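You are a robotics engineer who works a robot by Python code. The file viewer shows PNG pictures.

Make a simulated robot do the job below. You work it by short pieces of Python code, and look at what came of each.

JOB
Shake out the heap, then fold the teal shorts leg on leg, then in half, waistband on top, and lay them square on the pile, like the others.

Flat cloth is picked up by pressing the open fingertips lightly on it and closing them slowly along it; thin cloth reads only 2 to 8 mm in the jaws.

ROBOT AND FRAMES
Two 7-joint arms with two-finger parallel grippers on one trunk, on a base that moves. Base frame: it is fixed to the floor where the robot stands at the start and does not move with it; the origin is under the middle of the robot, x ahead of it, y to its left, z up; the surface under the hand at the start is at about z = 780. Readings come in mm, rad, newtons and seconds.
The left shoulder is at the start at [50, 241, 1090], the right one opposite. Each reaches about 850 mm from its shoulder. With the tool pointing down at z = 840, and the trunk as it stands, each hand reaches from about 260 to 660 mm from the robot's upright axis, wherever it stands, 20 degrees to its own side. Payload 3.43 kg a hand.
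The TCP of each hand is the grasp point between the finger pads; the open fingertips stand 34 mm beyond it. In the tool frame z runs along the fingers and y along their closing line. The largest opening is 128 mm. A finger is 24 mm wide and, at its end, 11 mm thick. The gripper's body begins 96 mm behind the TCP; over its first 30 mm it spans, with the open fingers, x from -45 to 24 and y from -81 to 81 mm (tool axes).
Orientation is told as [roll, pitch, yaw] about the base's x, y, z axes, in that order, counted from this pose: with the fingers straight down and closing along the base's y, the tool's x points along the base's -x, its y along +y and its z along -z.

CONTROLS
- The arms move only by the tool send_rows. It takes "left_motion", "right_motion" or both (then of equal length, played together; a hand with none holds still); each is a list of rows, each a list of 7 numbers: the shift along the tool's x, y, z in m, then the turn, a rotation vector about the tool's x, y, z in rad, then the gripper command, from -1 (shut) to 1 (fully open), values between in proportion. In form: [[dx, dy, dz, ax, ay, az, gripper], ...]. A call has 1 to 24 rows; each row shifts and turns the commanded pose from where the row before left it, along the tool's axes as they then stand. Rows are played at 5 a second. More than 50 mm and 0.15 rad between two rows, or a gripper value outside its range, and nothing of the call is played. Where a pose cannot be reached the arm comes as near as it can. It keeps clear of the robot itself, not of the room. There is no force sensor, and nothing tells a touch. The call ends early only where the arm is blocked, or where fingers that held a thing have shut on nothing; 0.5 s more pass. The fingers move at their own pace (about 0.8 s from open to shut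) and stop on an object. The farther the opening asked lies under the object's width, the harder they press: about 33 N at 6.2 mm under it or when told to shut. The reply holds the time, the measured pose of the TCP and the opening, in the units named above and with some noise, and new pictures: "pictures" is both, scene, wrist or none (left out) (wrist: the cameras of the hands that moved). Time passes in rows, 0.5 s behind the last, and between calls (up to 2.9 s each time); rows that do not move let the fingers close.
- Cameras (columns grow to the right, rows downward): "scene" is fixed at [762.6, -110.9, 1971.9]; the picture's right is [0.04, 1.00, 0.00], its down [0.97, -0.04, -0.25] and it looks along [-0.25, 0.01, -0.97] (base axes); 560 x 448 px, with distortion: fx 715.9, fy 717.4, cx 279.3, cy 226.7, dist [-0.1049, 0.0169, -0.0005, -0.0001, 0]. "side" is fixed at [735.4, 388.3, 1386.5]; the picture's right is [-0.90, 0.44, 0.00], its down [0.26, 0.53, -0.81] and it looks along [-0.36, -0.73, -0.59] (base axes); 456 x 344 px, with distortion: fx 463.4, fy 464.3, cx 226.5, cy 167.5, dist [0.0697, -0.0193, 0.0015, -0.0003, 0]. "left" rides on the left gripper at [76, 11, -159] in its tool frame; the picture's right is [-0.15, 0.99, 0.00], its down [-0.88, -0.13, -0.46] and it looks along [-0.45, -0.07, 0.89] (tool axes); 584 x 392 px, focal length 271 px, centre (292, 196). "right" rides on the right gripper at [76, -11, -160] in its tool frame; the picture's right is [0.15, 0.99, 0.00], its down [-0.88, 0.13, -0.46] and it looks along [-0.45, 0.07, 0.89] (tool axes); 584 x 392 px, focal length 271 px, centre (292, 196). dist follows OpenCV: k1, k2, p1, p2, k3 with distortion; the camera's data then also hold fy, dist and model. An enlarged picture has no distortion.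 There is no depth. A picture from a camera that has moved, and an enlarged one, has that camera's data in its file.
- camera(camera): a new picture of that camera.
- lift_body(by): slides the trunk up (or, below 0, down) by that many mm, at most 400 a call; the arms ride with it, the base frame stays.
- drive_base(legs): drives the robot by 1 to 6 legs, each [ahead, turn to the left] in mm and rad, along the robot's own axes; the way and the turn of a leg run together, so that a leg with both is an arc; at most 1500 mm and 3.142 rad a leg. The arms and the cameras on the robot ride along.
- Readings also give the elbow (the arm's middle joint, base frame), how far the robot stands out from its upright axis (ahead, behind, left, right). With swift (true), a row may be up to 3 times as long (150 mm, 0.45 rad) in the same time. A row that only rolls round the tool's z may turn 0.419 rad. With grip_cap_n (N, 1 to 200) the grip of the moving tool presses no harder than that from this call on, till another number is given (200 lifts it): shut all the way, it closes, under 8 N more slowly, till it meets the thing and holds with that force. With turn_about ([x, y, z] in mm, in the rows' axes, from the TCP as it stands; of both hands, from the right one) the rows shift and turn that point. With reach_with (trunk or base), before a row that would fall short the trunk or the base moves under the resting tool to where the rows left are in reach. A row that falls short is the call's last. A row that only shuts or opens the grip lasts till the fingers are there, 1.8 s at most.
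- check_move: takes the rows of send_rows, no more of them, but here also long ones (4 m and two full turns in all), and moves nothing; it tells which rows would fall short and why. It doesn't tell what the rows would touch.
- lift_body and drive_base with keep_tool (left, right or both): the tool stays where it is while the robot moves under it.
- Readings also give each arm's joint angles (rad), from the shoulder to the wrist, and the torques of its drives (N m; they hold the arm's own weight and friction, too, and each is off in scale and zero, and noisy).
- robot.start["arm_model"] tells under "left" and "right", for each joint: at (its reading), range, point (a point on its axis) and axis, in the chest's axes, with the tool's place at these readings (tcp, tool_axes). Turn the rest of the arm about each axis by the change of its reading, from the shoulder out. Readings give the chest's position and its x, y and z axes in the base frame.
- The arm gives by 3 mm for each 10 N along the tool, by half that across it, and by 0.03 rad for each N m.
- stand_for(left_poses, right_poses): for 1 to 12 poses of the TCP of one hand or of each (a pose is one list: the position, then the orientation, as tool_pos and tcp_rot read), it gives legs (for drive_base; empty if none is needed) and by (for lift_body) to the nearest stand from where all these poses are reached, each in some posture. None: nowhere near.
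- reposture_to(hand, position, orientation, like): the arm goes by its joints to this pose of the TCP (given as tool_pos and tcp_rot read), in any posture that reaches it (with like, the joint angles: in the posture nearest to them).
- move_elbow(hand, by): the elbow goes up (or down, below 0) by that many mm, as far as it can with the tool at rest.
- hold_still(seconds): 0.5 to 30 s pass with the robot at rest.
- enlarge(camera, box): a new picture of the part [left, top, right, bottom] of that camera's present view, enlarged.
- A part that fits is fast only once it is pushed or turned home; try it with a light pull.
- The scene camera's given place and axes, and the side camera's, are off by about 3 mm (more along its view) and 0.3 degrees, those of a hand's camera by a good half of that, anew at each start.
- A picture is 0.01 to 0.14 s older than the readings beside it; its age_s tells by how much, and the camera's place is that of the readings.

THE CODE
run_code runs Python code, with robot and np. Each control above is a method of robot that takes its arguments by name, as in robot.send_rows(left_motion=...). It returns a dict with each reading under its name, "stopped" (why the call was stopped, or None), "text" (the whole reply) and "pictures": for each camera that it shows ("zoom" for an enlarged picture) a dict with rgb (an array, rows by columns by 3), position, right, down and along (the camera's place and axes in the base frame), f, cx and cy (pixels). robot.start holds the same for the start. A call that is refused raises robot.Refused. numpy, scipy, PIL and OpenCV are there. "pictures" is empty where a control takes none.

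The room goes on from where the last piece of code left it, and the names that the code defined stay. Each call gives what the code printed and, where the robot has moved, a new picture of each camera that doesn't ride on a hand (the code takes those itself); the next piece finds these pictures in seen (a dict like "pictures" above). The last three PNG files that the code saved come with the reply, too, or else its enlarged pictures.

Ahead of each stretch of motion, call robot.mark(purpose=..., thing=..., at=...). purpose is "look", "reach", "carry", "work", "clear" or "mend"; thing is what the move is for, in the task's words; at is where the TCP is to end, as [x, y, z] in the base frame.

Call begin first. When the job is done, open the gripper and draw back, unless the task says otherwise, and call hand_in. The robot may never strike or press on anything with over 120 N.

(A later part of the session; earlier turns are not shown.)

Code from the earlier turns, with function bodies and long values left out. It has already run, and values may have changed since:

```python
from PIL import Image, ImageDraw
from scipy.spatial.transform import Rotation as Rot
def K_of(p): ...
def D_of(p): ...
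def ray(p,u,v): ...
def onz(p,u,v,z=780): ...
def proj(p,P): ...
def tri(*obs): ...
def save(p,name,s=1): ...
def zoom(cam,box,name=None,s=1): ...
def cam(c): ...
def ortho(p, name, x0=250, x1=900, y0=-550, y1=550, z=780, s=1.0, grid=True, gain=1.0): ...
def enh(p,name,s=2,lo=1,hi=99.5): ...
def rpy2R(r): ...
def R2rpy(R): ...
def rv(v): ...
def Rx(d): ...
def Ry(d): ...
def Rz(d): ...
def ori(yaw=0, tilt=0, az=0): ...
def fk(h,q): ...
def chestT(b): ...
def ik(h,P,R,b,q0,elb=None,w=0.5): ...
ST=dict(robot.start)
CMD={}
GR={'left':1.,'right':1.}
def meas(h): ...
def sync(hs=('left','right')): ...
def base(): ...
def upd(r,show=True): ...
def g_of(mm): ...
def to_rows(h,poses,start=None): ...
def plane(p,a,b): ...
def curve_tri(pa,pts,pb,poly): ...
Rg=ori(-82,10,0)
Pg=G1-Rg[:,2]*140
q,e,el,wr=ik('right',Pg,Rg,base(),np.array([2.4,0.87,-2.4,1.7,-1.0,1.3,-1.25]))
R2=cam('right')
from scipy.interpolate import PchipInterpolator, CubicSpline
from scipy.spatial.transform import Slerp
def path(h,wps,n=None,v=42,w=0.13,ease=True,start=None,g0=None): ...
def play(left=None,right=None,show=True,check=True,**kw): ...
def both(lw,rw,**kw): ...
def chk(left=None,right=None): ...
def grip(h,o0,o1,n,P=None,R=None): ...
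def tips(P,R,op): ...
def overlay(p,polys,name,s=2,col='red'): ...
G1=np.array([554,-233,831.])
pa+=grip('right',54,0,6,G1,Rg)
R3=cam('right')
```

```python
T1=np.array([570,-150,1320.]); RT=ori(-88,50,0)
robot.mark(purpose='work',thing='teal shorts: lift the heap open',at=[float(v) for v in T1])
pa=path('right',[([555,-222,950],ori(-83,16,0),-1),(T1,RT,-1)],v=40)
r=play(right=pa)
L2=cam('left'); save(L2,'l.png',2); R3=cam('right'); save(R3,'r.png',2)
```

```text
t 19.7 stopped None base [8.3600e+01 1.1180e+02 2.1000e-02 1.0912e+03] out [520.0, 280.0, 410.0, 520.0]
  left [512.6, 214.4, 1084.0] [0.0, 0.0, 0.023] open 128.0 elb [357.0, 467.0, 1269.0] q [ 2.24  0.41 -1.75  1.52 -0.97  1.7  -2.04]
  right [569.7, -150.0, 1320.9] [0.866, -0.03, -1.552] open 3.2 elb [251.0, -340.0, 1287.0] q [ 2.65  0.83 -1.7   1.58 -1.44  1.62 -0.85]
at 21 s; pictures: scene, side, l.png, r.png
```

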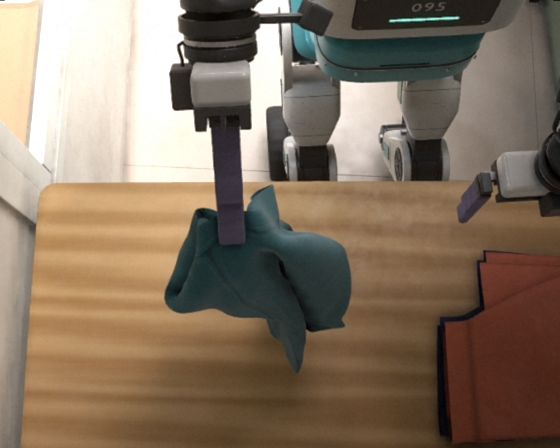

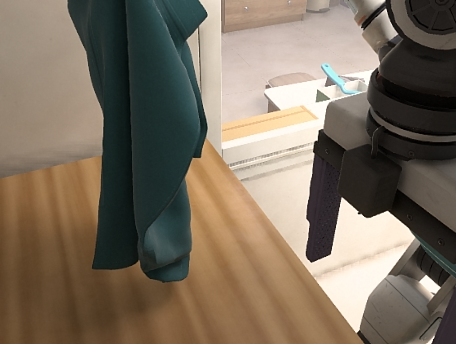

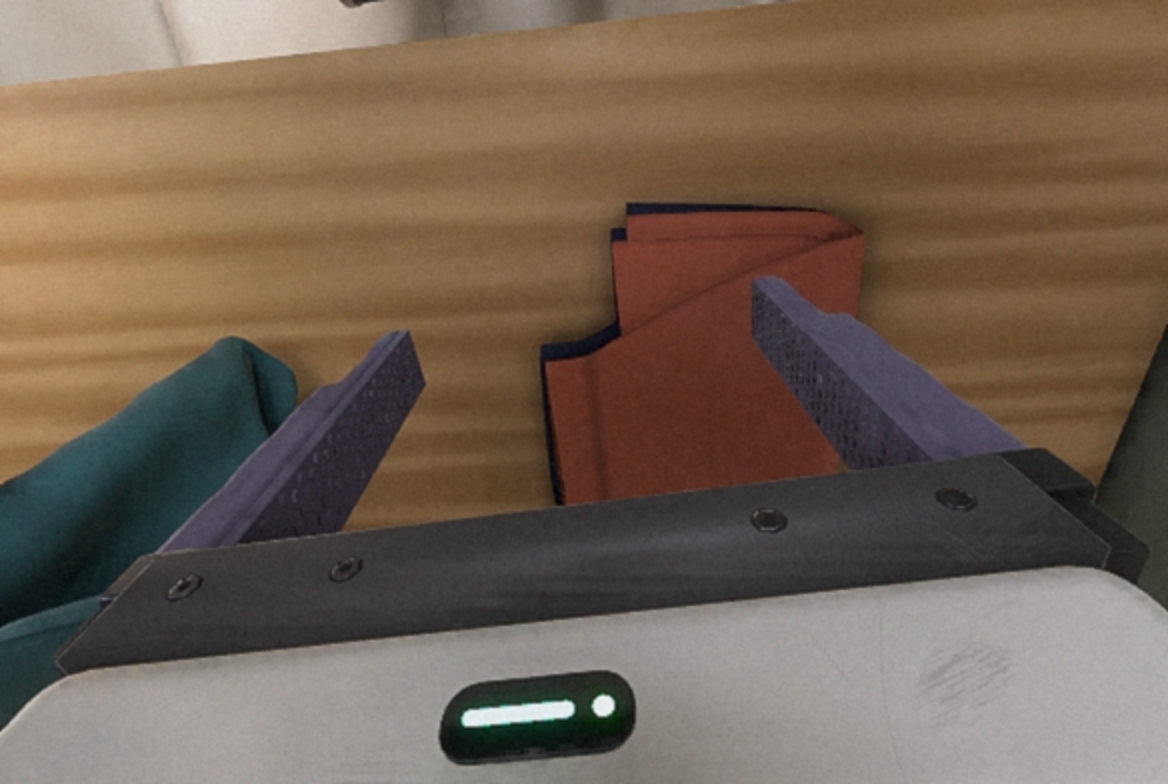

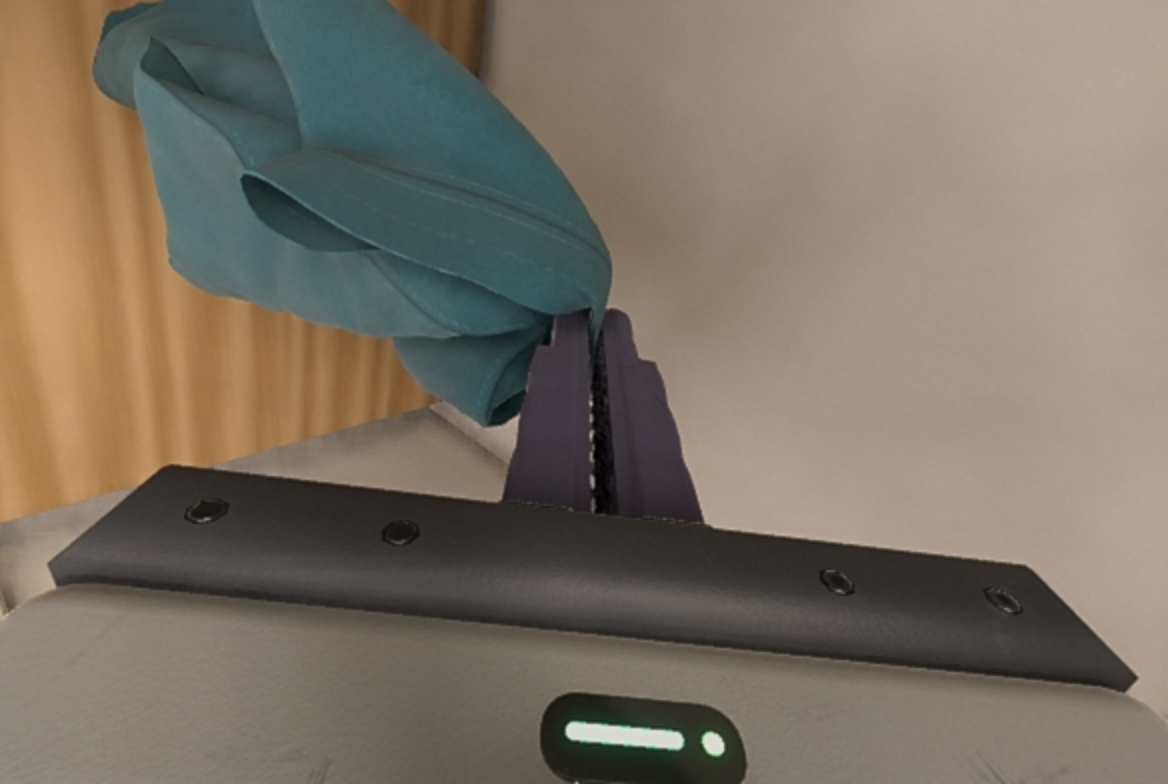

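```python
zs=zoom('scene',[150,165,370,385]); enh(zs,'za.png')
zd=zoom('side',[60,0,240,140]); enh(zd,'zb.png')
zr=zoom('right',[50,0,320,220]); enh(zr,'zc.png')
S=cam('scene');D=cam('side');R3=cam('right')
print(tri((S,272,185),(D,207,14),(R3,243/2,177/2)))
```

```text
(array([ 515.88347161, -110.27582628, 1211.02792321]), [np.float64(3.2720462426477135), np.float64(1.4521849899750143), np.float64(2.5755967701498035)])
at 25 s; pictures: za.png, zb.png, zc.png
```

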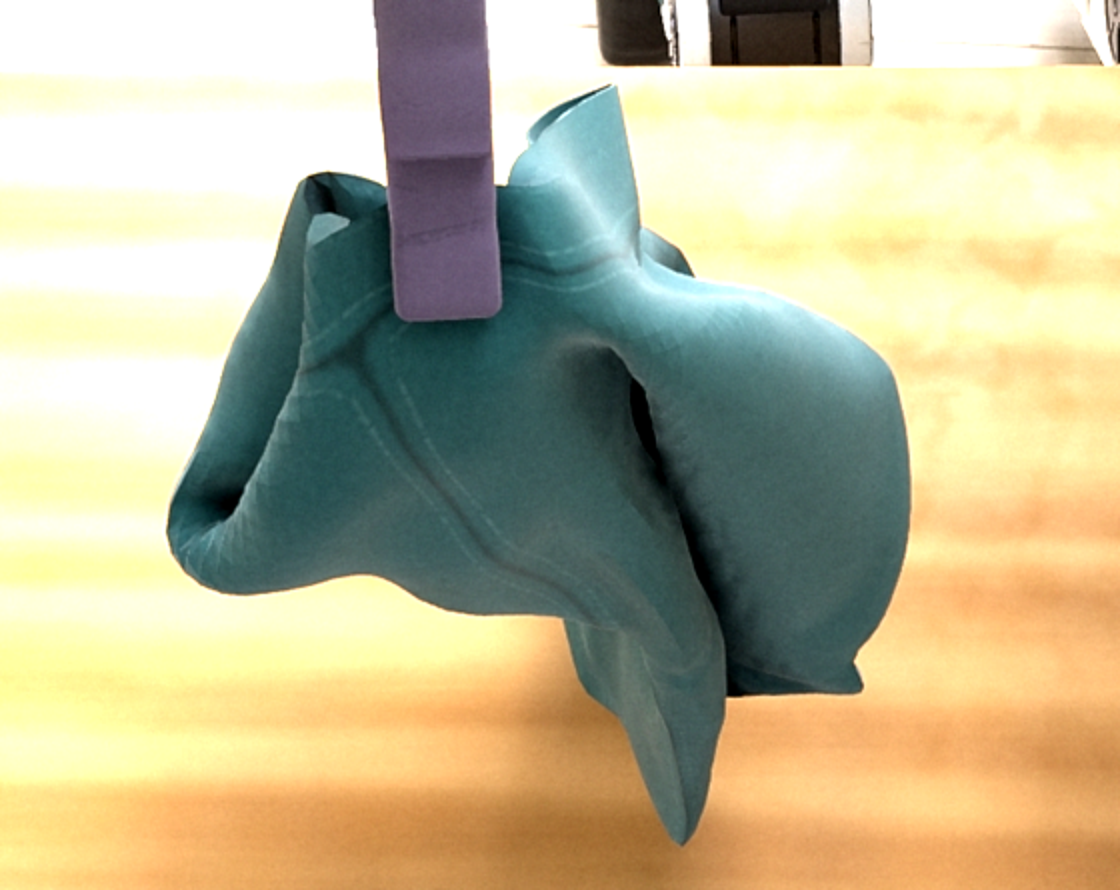

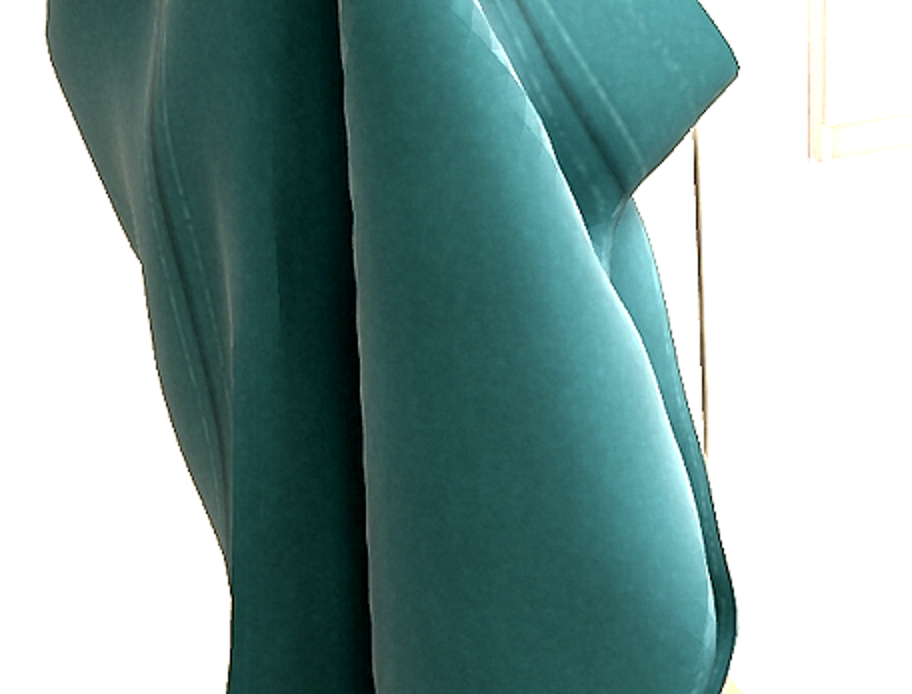

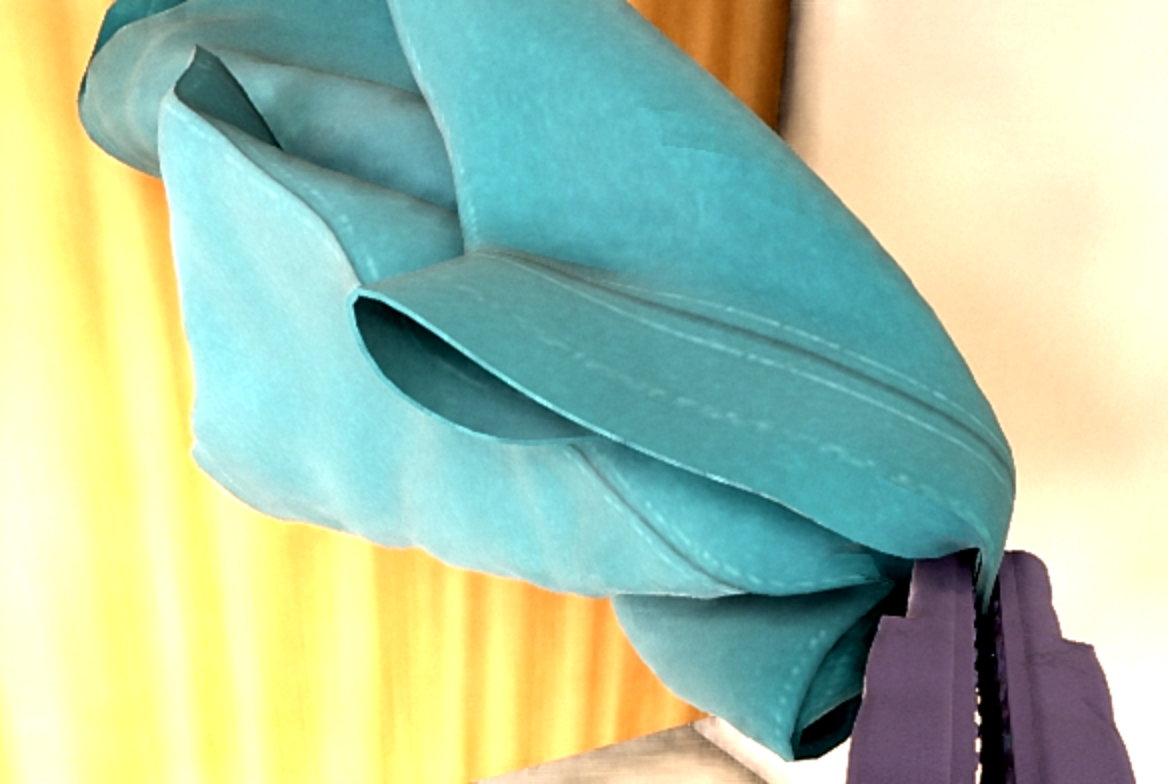

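```python
A=tri((zs,613/2,86/2),(zd,739/2,68/2),(zr,358/2,292/2)); print('N top',A)
B=tri((zs,640/2,255/2),(zd,628/2,197/2),(zr,470/2,252/2)); print('N seam',B)
F=tri((zs,312/2,175/2),(zr,790/2,757/2)); print('F top',F)
print('edge pts')
curve_tri(zs,np.array([(580,105),(545,130),(515,165)])/2,zr,np.array([(358,292),(410,312),(500,375),(600,432),(700,470),(800,512),(900,555),(970,550)])/2)
print('hem',tri((S,298,372),(D,93,268)), 'hem2',tri((S,344,326),(D,163,282)))
```

```text
N top (array([ 516.78369451, -107.84201502, 1211.24325014]), [np.float64(3.232419686765638), np.float64(1.9811805513917244), np.float64(1.912807102047158)])
N seam (array([ 552.2468061 , -102.44618619, 1184.9293888 ]), [np.float64(9.404500165851443), np.float64(6.55637688938345), np.float64(4.406547759747435)])
F top (array([ 562.90246813, -183.64088685, 1284.47918481]), [np.float64(0.6494705699255846), np.float64(0.649470569925468)])
edge pts
[ 529. -116. 1223.] 0.01
[ 544. -126. 1249.] 0.01
[ 565. -132. 1292.] 0.0
hem (array([707.37766034, -80.94999124, 903.47088576]), [np.float64(1.560552909527457), np.float64(1.5605529095275092)]) hem2 (array([638.33293407,  -8.89948395, 911.60741492]), [np.float64(7.055864277167774), np.float64(7.055864277167968)])
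at 25 s; pictures: none, as the robot has not moved
```

```python
T2=np.array([585,-150,1250.]); RT2=ori(-150,0,0)
PL=np.array([555,70,1130.]); RL=ori(90,65,-90)
print(ik('right',T2,RT2,base(),np.array(ST['right_joint angles'])))
print(ik('left',PL,RL,base(),np.array(ST['left_joint angles'])))
mv=both([(PL,RL,g_of(80))],[(T2,RT2,-1)])
print(len(mv['left'])); chk(**mv)
```

```text
(array([ 2.58496345,  0.25999413, -2.53563   ,  0.71414267, -0.56072489,
        1.97713   , -0.32036213]), np.float64(10.026041084737267), array([ 313.84675774, -193.3244574 , 1339.27660413]), array([ 575.95799485, -149.69858111, 1479.88232304]))
(array([ 2.05725346,  0.59193608, -1.81071701,  1.59947848, -0.29829616,
        0.76668843, -1.00625996]), np.float64(0.0020512541272642505), array([ 364.3555755 ,  515.76415679, 1212.27799015]), array([ 555.01880872,  283.90064627, 1229.71331936]))
16
every row is in reach
at 26 s; pictures: scene, side
```

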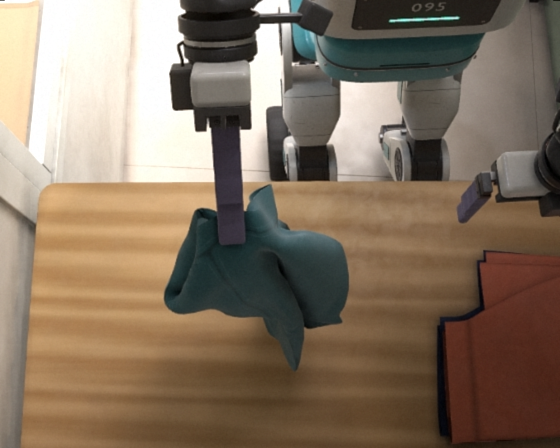

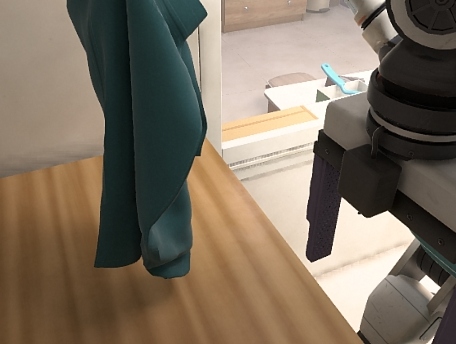

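```python
T2=np.array([560,-150,1245.]); RT2=ori(-150,6,0)
PL=np.array([535,60,1125.])
robot.mark(purpose='reach',thing='left end of the waistband',at=[535,-70,1115])
mv=both([(PL,RL,g_of(80))],[(T2,RT2,-1)])
r=play(**mv)
L2=cam('left'); save(L2,'l.png',2); R3=cam('right'); save(R3,'r.png',2)
```

```text
t 30.0 stopped None base [8.3600e+01 1.1180e+02 2.1000e-02 1.0903e+03] out [540.0, 280.0, 470.0, 450.0]
  left [534.6, 59.6, 1125.3] [0.005, 1.14, 1.576] open 79.0 elb [366.0, 522.0, 1201.0] q [ 2.01  0.61 -1.74  1.69 -0.41  0.71 -0.9 ]
  right [560.0, -150.8, 1244.8] [0.056, 0.091, -2.616] open 3.2 elb [308.0, -258.0, 1315.0] q [ 2.53  0.51 -1.98  0.99 -0.98  2.02 -0.04]
at 31 s; pictures: scene, side, l.png, r.png
```

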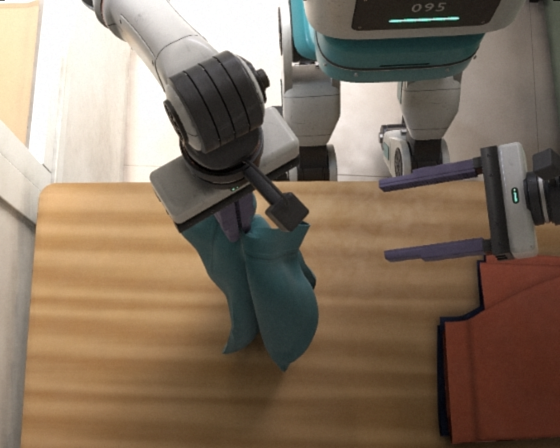

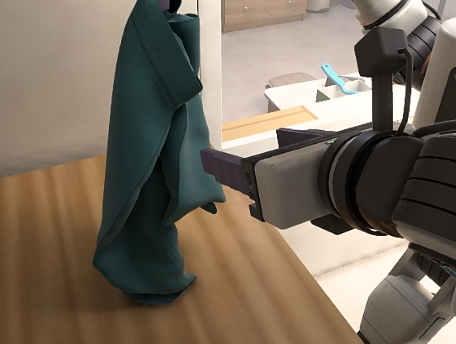

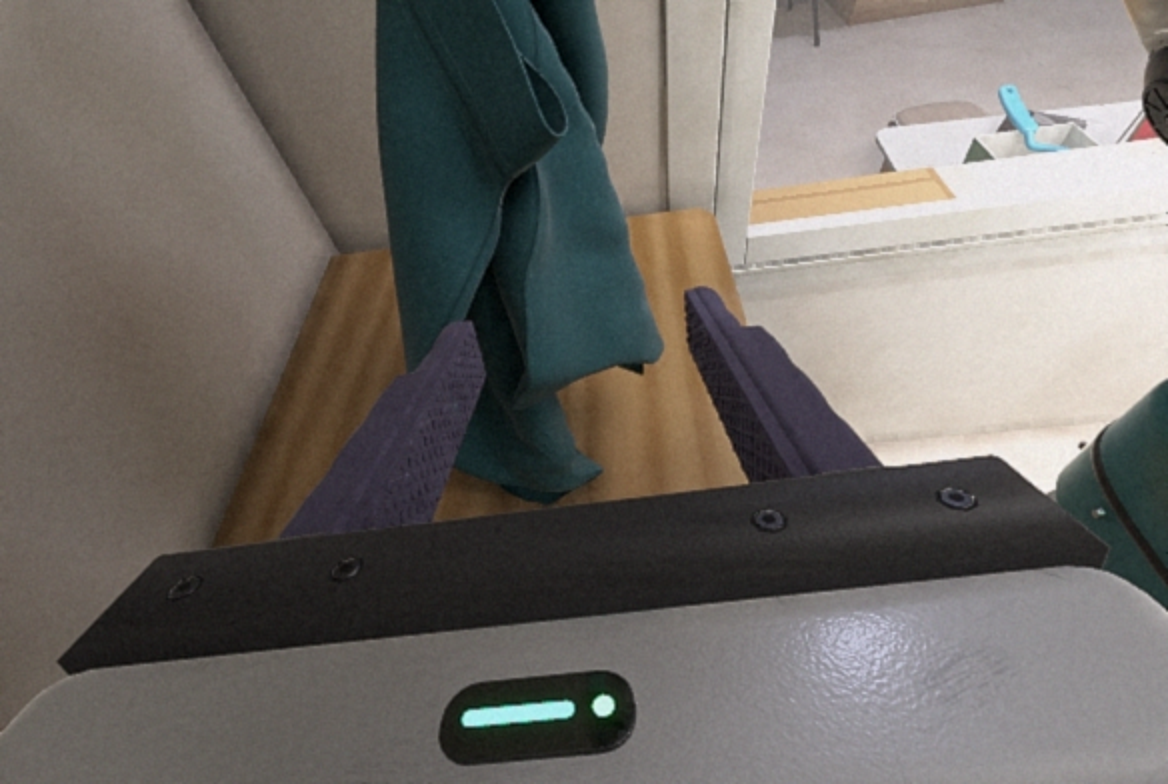

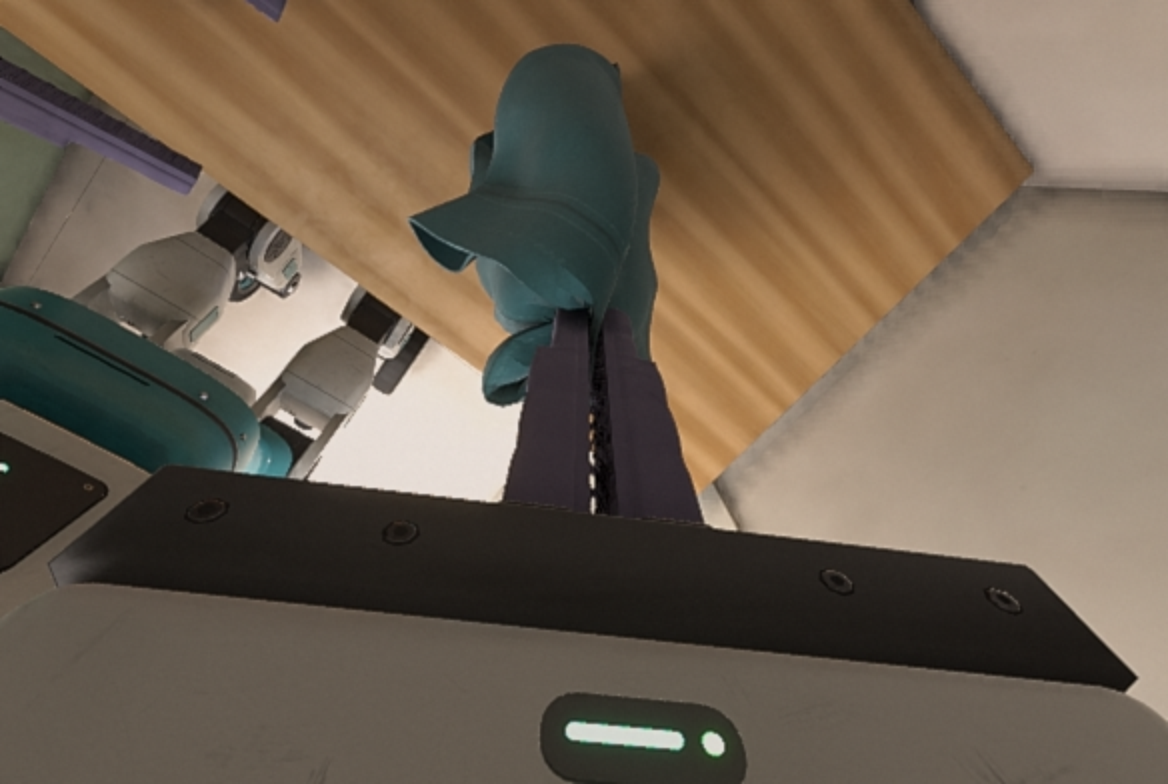

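```python
zd=zoom('side',[110,0,240,130]); enh(zd,'za.png')
zl=zoom('left',[190,0,330,110]); enh(zl,'zb.png')
zr=zoom('right',[185,70,335,210]); enh(zr,'zc.png')
S=cam('scene')
```

```text
at 32 s; pictures: za.png, zb.png, zc.png
```

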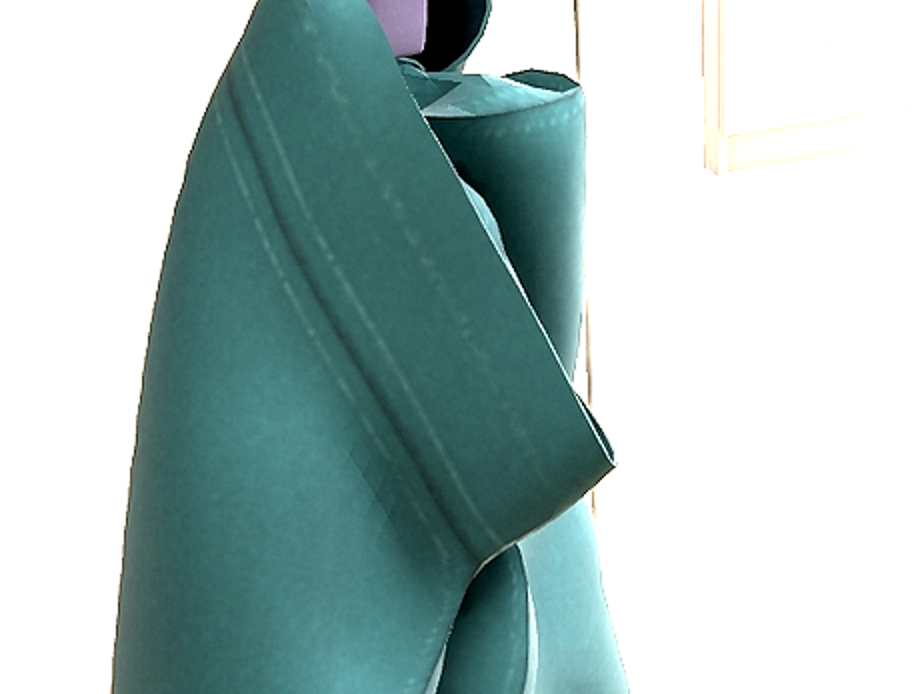

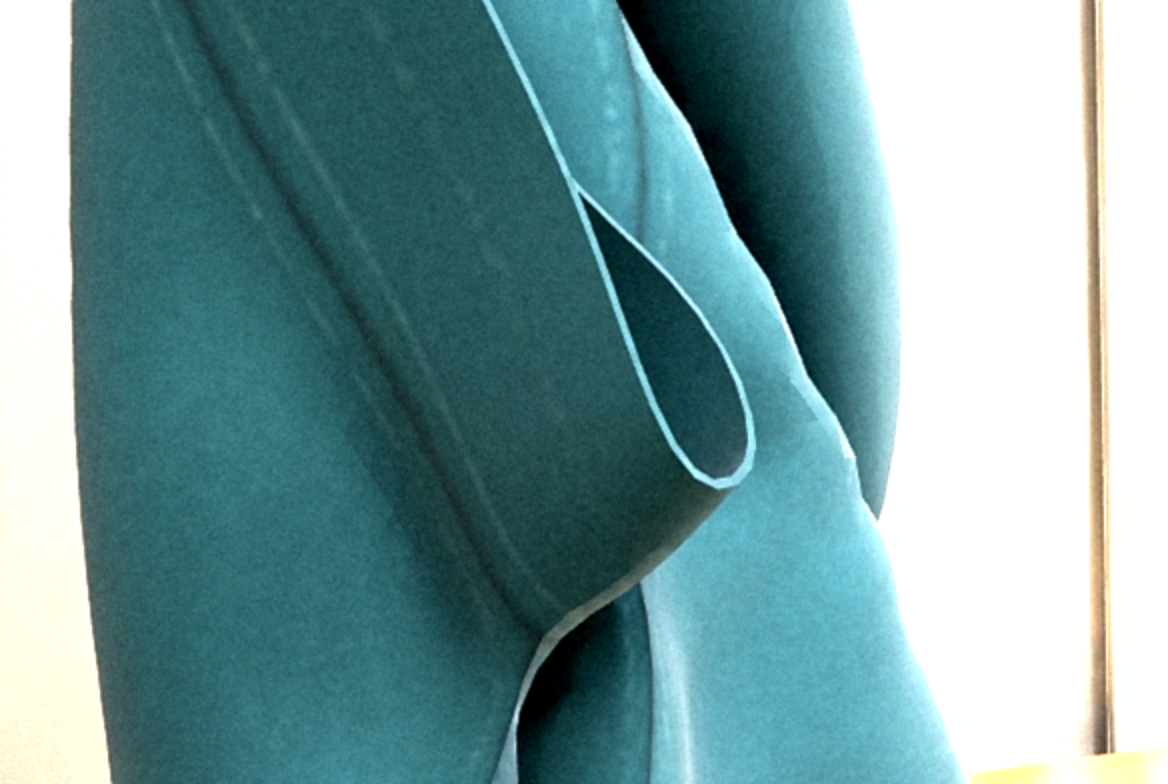

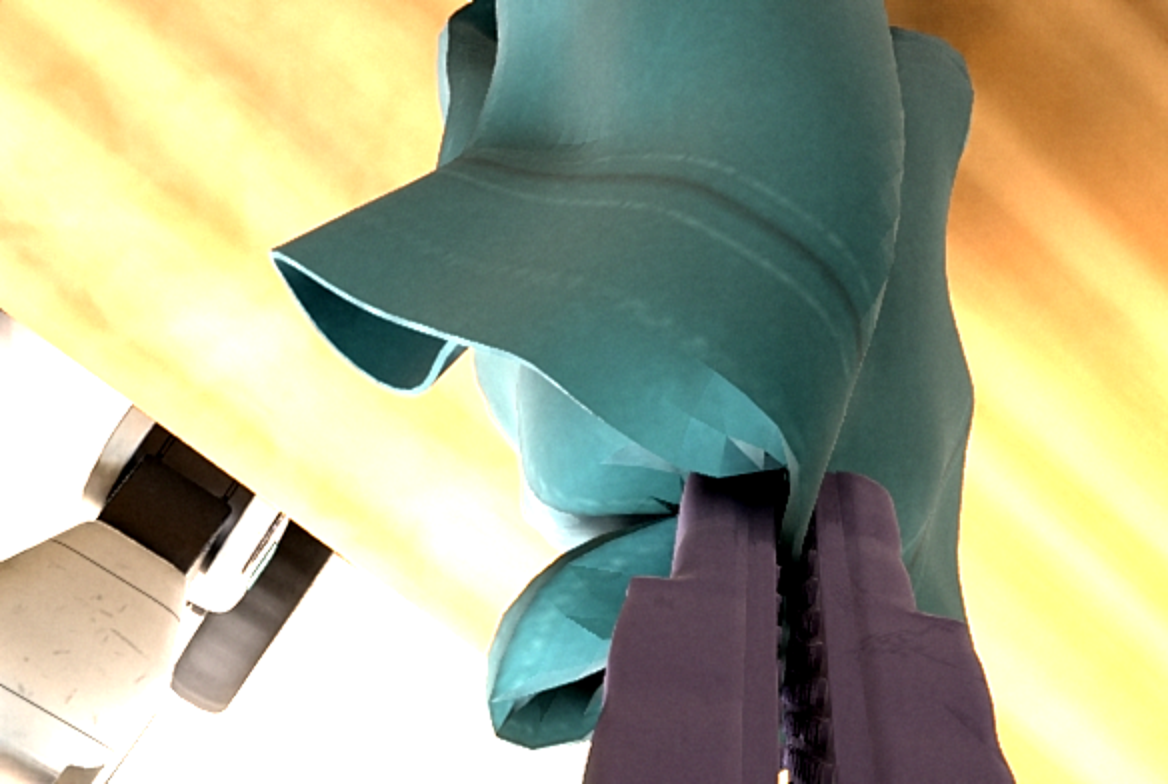

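```python
A=tri((zd,614/2,466/2),(zl,722/2,486/2),(zr,275/2,254/2)); print(A)
B=tri((zd,478/2,567/2),(zl,545/2,638/2),(zr,460/2,158/2)); print(B)
E=curve_tri(zl,np.array([(650,400),(610,290),(575,185),(530,90),(485,0)])/2,zd,np.array([(614,466),(570,380),(500,250),(430,120),(400,60)])/2)
E2=curve_tri(zl,np.array([(752,420),(720,340),(660,265)])/2,zr,np.array([(275,254),(310,320),(360,370),(410,392),(440,370),(462,345)])/2)
e=B[0]-A[0]; print(e,np.linalg.norm(e))
```

```text
(array([ 538.71403343,  -69.63565761, 1141.15266496]), [np.float64(0.4760089040326613), np.float64(3.431736865054658), np.float64(3.8398854223055188)])
(array([ 567.48379656,  -83.679462  , 1116.6602264 ]), [np.float64(1.2784581339405887), np.float64(3.031597857399958), np.float64(3.9346006530345647)])
[ 543.  -73. 1153.] 0.01
[ 545.  -80. 1163.] 0.15
[ 548.  -90. 1172.] 0.09
[ 551.  -94. 1181.] 0.04
[ 554.  -97. 1190.] 0.1
[ 533.  -91. 1139.] 1.72
[ 535.  -91. 1150.] 1.8
[ 540.  -92. 1160.] 0.13
[ 28.76976314 -14.0438044  -24.49243856] 40.30889801810654
at 32 s; pictures: none, as the robot has not moved
```

```python
def frame(d,y):
    d=np.array(d,float);d/=np.linalg.norm(d);y=np.array(y,float);y-=d*(y@d);y/=np.linalg.norm(y)
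    return np.stack([np.cross(y,d),y,d],1)
RL=frame([0.63,-0.70,-0.34],[-0.58,-0.755,-0.24])
tip=np.array([561.,-93,1137]); GL=tip-34*RL[:,2]
print(GL,ik('left',GL,RL,base(),np.array(ST['left_joint angles'])))
pa=path('left',[(GL-60*RL[:,2],RL,g_of(52)),(GL,RL,g_of(52))],v=30)
robot.mark(purpose='reach',thing='left end of the waistband',at=[float(v) for v in GL])
r=play(left=pa)
L2=cam('left'); save(L2,'l.png',2); R3=cam('right'); save(R3,'r.png',2)
```

```text
[ 539.6067249   -69.22969433 1148.54557704] (array([ 1.83134527,  0.15709848, -1.35285813,  1.87504619, -2.29348372,
        1.0326888 ,  0.9671212 ]), np.float64(0.00606213084496901), array([ 425.49684497,  389.42481479, 1174.0959629 ]), array([ 391.0835076 ,   95.73315065, 1228.69652661]))
t 34.1 stopped None base [8.3600e+01 1.1180e+02 2.1000e-02 1.0904e+03] out [540.0, 280.0, 300.0, 440.0]
  left [538.9, -70.0, 1148.0] [-0.454, 1.185, 1.819] open 53.0 elb [232.0, 302.0, 1378.0] q [ 2.84 -0.13 -2.28  1.87  0.18 -0.26 -0.48]
  right [560.4, -150.4, 1245.2] [0.056, 0.091, -2.615] open 3.2 elb [308.0, -257.0, 1315.0] q [ 2.53  0.51 -1.98  0.98 -0.98  2.02 -0.04]
at 35 s; pictures: scene, side, l.png, r.png
```

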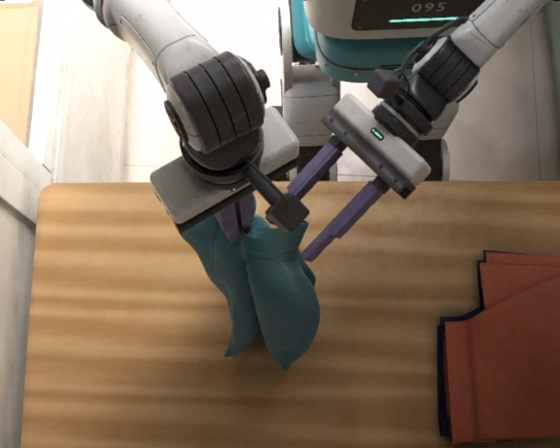

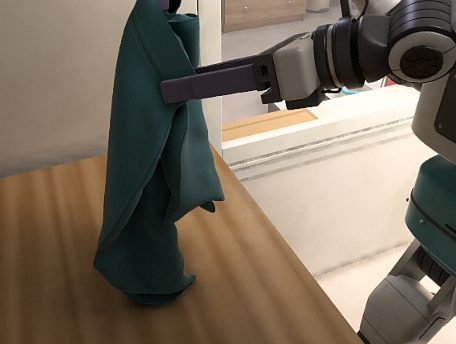

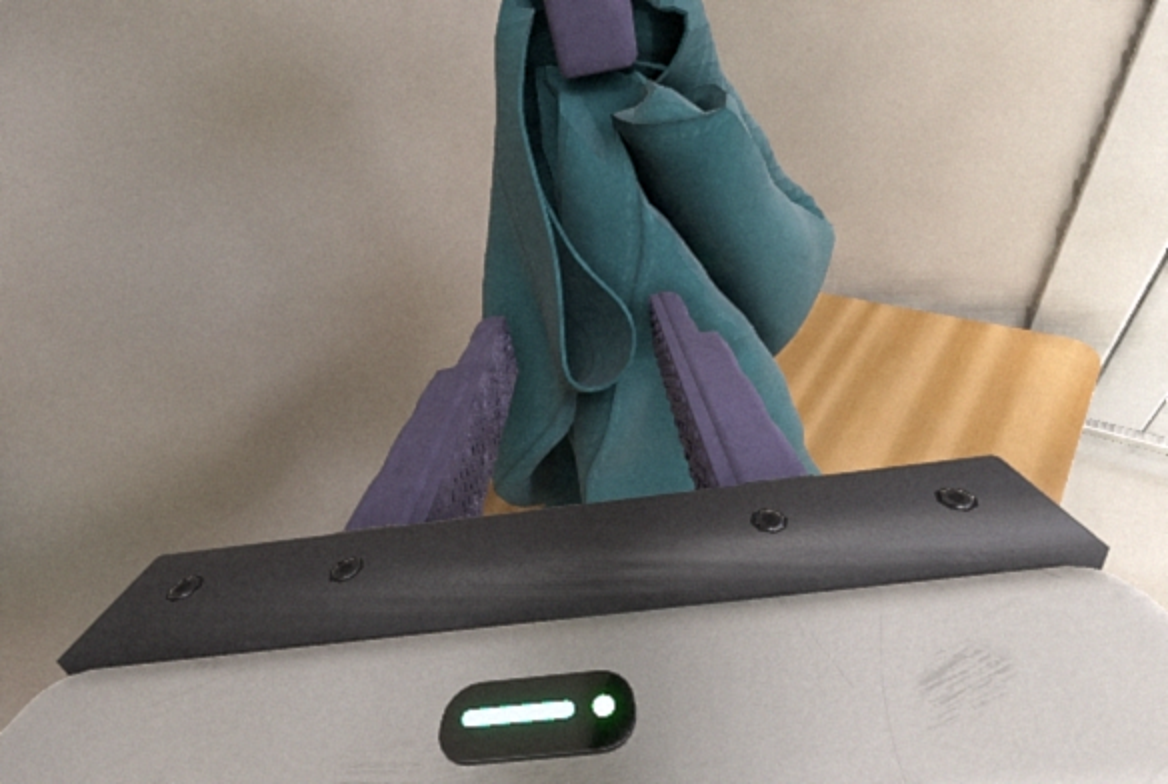

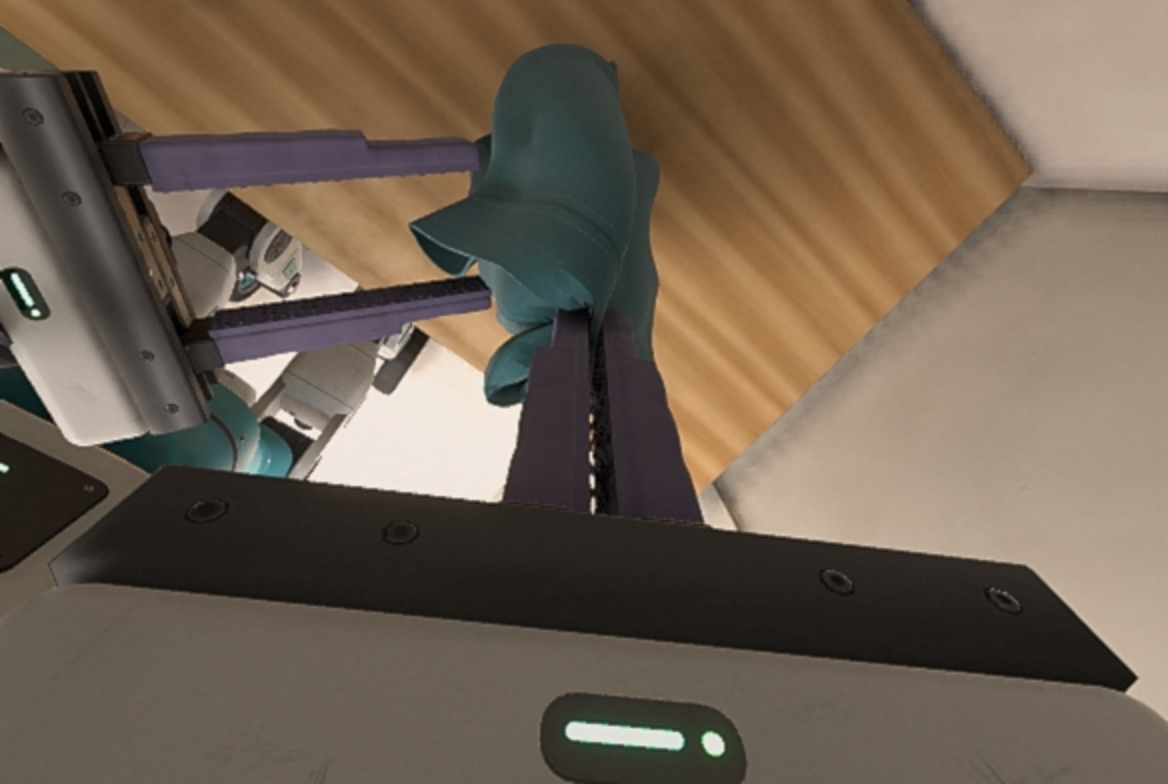

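```python
GL2=GL+6*RL[:,0]+2*RL[:,2]
pa=[(GL+(GL2-GL)*s,RL,g_of(o)) for s,o in((.5,44),(1,32),(1,20),(1,8),(1,0))]+[(GL2,RL,-1)]
r=play(left=pa)
L2=cam('left'); save(L2,'l.png',2); zd=zoom('side',[110,0,240,130]); enh(zd,'za.png')
```

```text
t 41.6 stopped None base [8.3600e+01 1.1180e+02 2.1000e-02 1.0904e+03] out [540.0, 280.0, 300.0, 440.0]
  left [541.7, -73.6, 1153.1] [-0.449, 1.183, 1.824] open 3.4 elb [231.1, 299.0, 1378.0] q [ 2.84 -0.14 -2.29  1.84  0.18 -0.23 -0.48]
  right [560.5, -150.5, 1245.1] [0.056, 0.091, -2.615] open 3.2 elb [308.0, -257.0, 1315.0] q [ 2.53  0.51 -1.98  0.98 -0.98  2.02 -0.04]
at 43 s; pictures: scene, side, l.png, za.png
```

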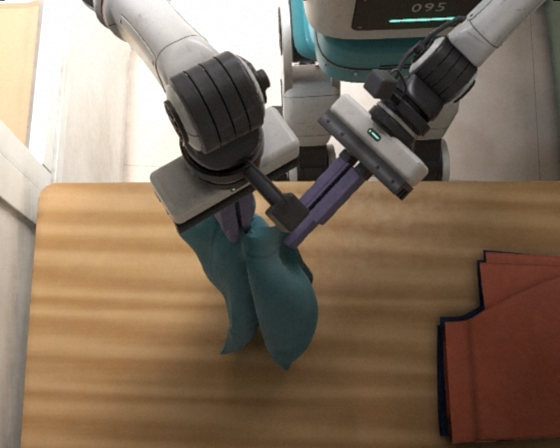

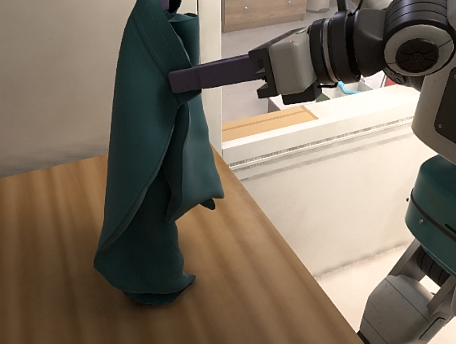

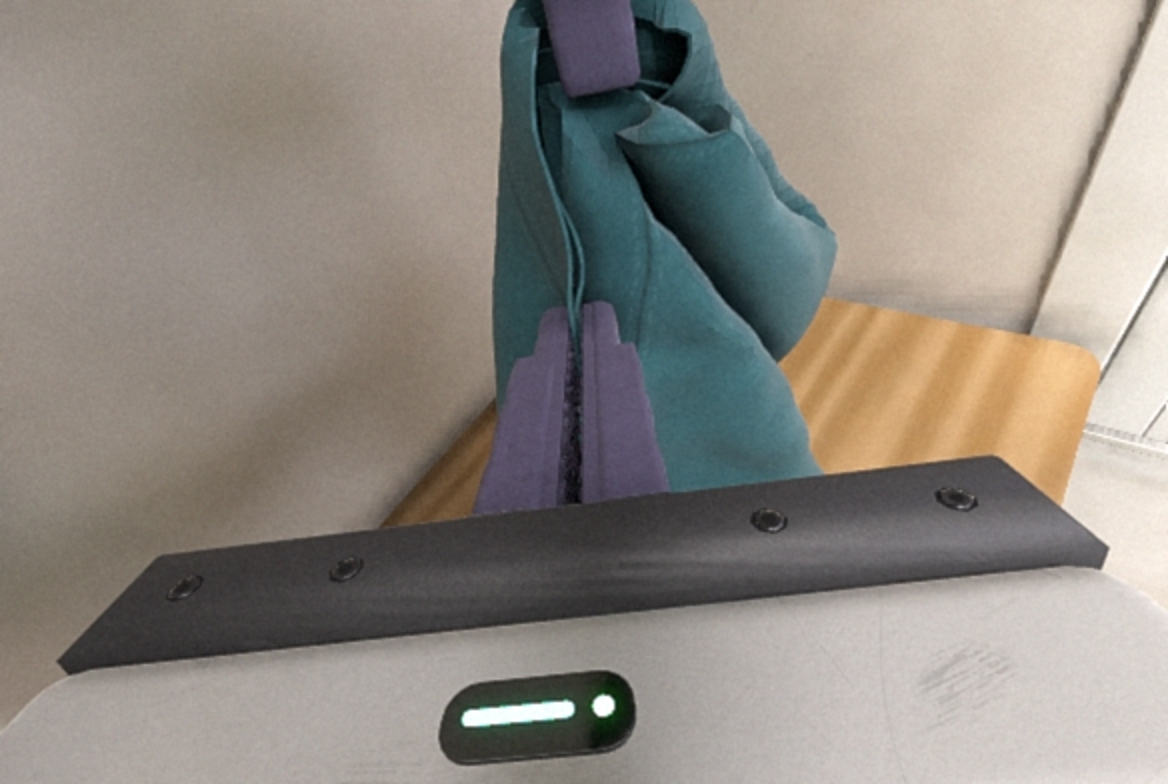

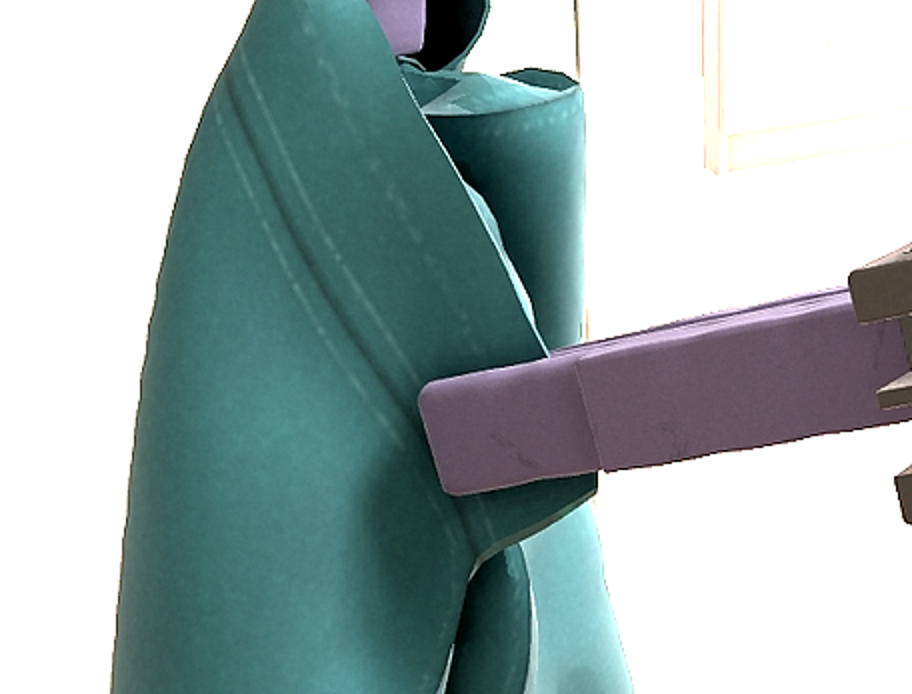

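```python
PL=np.array([650,-10,1345.]); RL3=ori(65,58,-25)
PR=np.array([490,-215,1090.]); RR3=ori(-148,68,32)
print(ik('left',PL,RL3,base(),np.array([2.5,.2,-1.5,1,-1,1.3,-.5])))
print(ik('right',PR,RR3,base(),np.array(ST['right_joint angles'])))
Pr,Rr=CMD['right']
ra=grip('right',0,50,3)
rb=path('right',[([535,-235,1255],ori(-150,25,32),g_of(60)),(PR,RR3,g_of(60))],g0=g_of(50))
lb=path('left',[(PL,RL3,-1)],n=len(rb)-2)
la=[(CMD['left'][0],CMD['left'][1],-1)]*5
print(len(ra+rb),len(la+lb)); chk(left=la+lb,right=ra+rb)
mv=dict(left=la+lb,right=ra+rb)
print(np.abs(np.array(to_rows('left',mv['left']))[:,:6]).max(0))
```

```text
(array([ 2.46831211, -0.14398948, -1.68615521,  0.76123597, -1.28331614,
        1.15530192, -0.98755644]), np.float64(0.001898578736290668), array([ 321.16127581,  293.85405099, 1326.54140567]), array([ 468.62999604,   74.60394958, 1470.07353176]))
(array([ 2.61062655,  2.0221019 , -1.95903362,  2.33555205, -1.35350586,
        1.08225764, -0.07925404]), np.float64(0.003518130049472457), array([  91.22483254, -416.33483591,  984.34638709]), array([ 304.43141757, -330.99962482, 1178.34335385]))
13 13
every row is in reach
[0.02134651 0.03175607 0.00803088 0.01092339 0.06247816 0.17102772]
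at 43 s; pictures: scene, side
```

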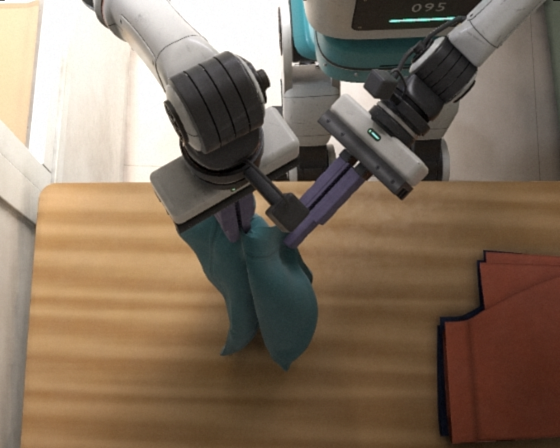

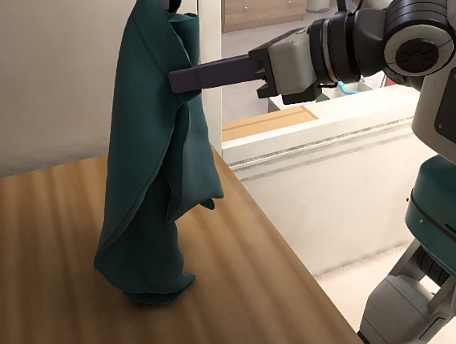

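```python
PL=np.array([660,-10,1345.])
PR=np.array([545,-235,1150.]); RR3=ori(-150,52,30)
print(ik('right',PR,RR3,base(),np.array(ST['right_joint angles'])))
ra=grip('right',0,50,3)
rb=path('right',[([545,-225,1255],ori(-150,22,30),g_of(60)),(PR,RR3,g_of(60))],g0=g_of(50),n=11)
lb=path('left',[(PL,RL3,-1)],n=11)
la=[(CMD['left'][0],CMD['left'][1],-1)]*5
robot.mark(purpose='reach',thing='right end of the waistband',at=[620,-90,1060])
r=play(left=la+lb,right=ra+rb)
L2=cam('left'); save(L2,'l.png',2); R3=cam('right'); save(R3,'r.png',2)
```

```text
(array([ 2.59890272,  1.52233042, -1.90528075,  1.94452873, -1.24775049,
        1.2811286 ,  0.01727417]), np.float64(0.002644062971777618), array([ 168.27566422, -436.40344731, 1116.00446689]), array([ 383.92696292, -328.03999926, 1295.24212228]))
t 47.4 stopped None base [8.3600e+01 1.1180e+02 2.1000e-02 1.0903e+03] out [610.0, 280.0, 300.0, 610.0]
  left [659.1, -10.6, 1345.1] [-1.012, -0.002, 1.136] open 3.2 elb [290.0, 270.0, 1341.0] q [ 2.61 -0.24 -2.13  0.68 -0.76  1.02 -1.13]
  right [545.4, -235.3, 1150.2] [-0.003, 0.908, -2.622] open 60.2 elb [168.0, -435.0, 1116.0] q [ 2.64  1.52 -1.95  1.94 -1.24  1.28  0.01]
at 48 s; pictures: scene, side, l.png, r.png
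```

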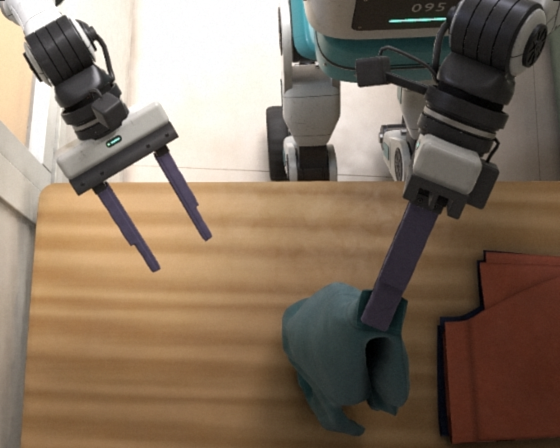

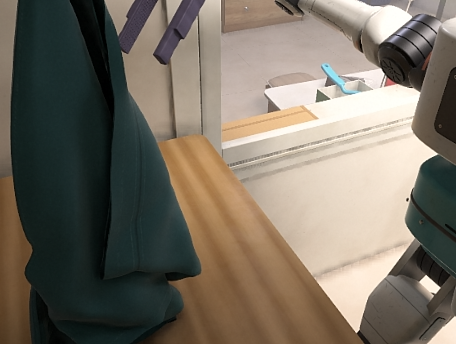

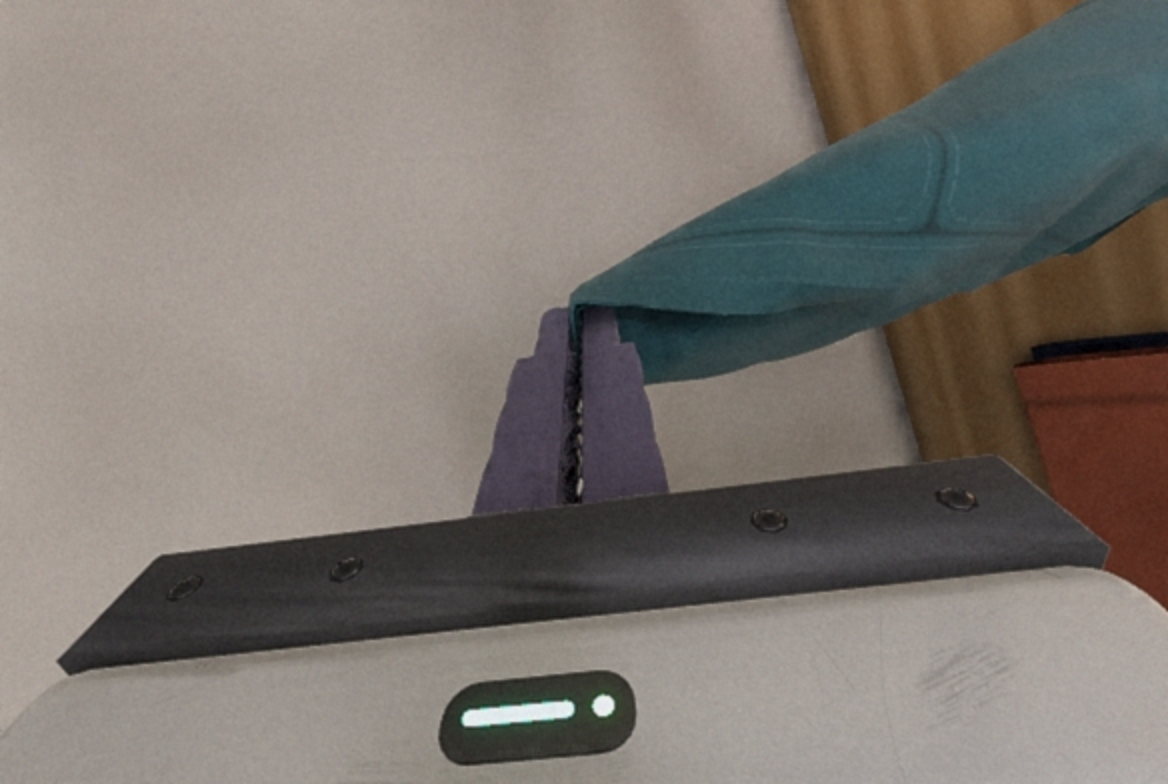

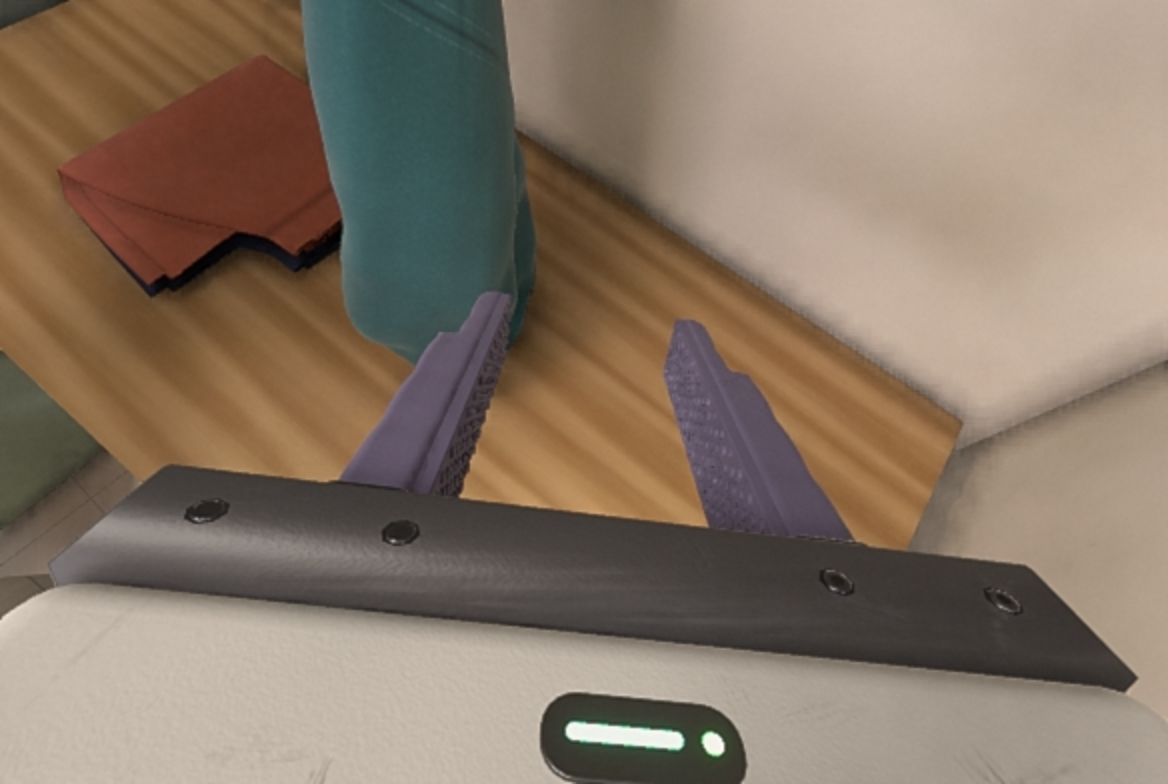

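```python
zd=zoom('side',[0,60,260,344]); enh(zd,'za.png',2)
zs=zoom('scene',[270,265,430,445]); enh(zs,'zb.png')
D=cam('side'); enh(D,'zc.png',2)
```

```text
at 52 s; pictures: za.png, zb.png, zc.png
```

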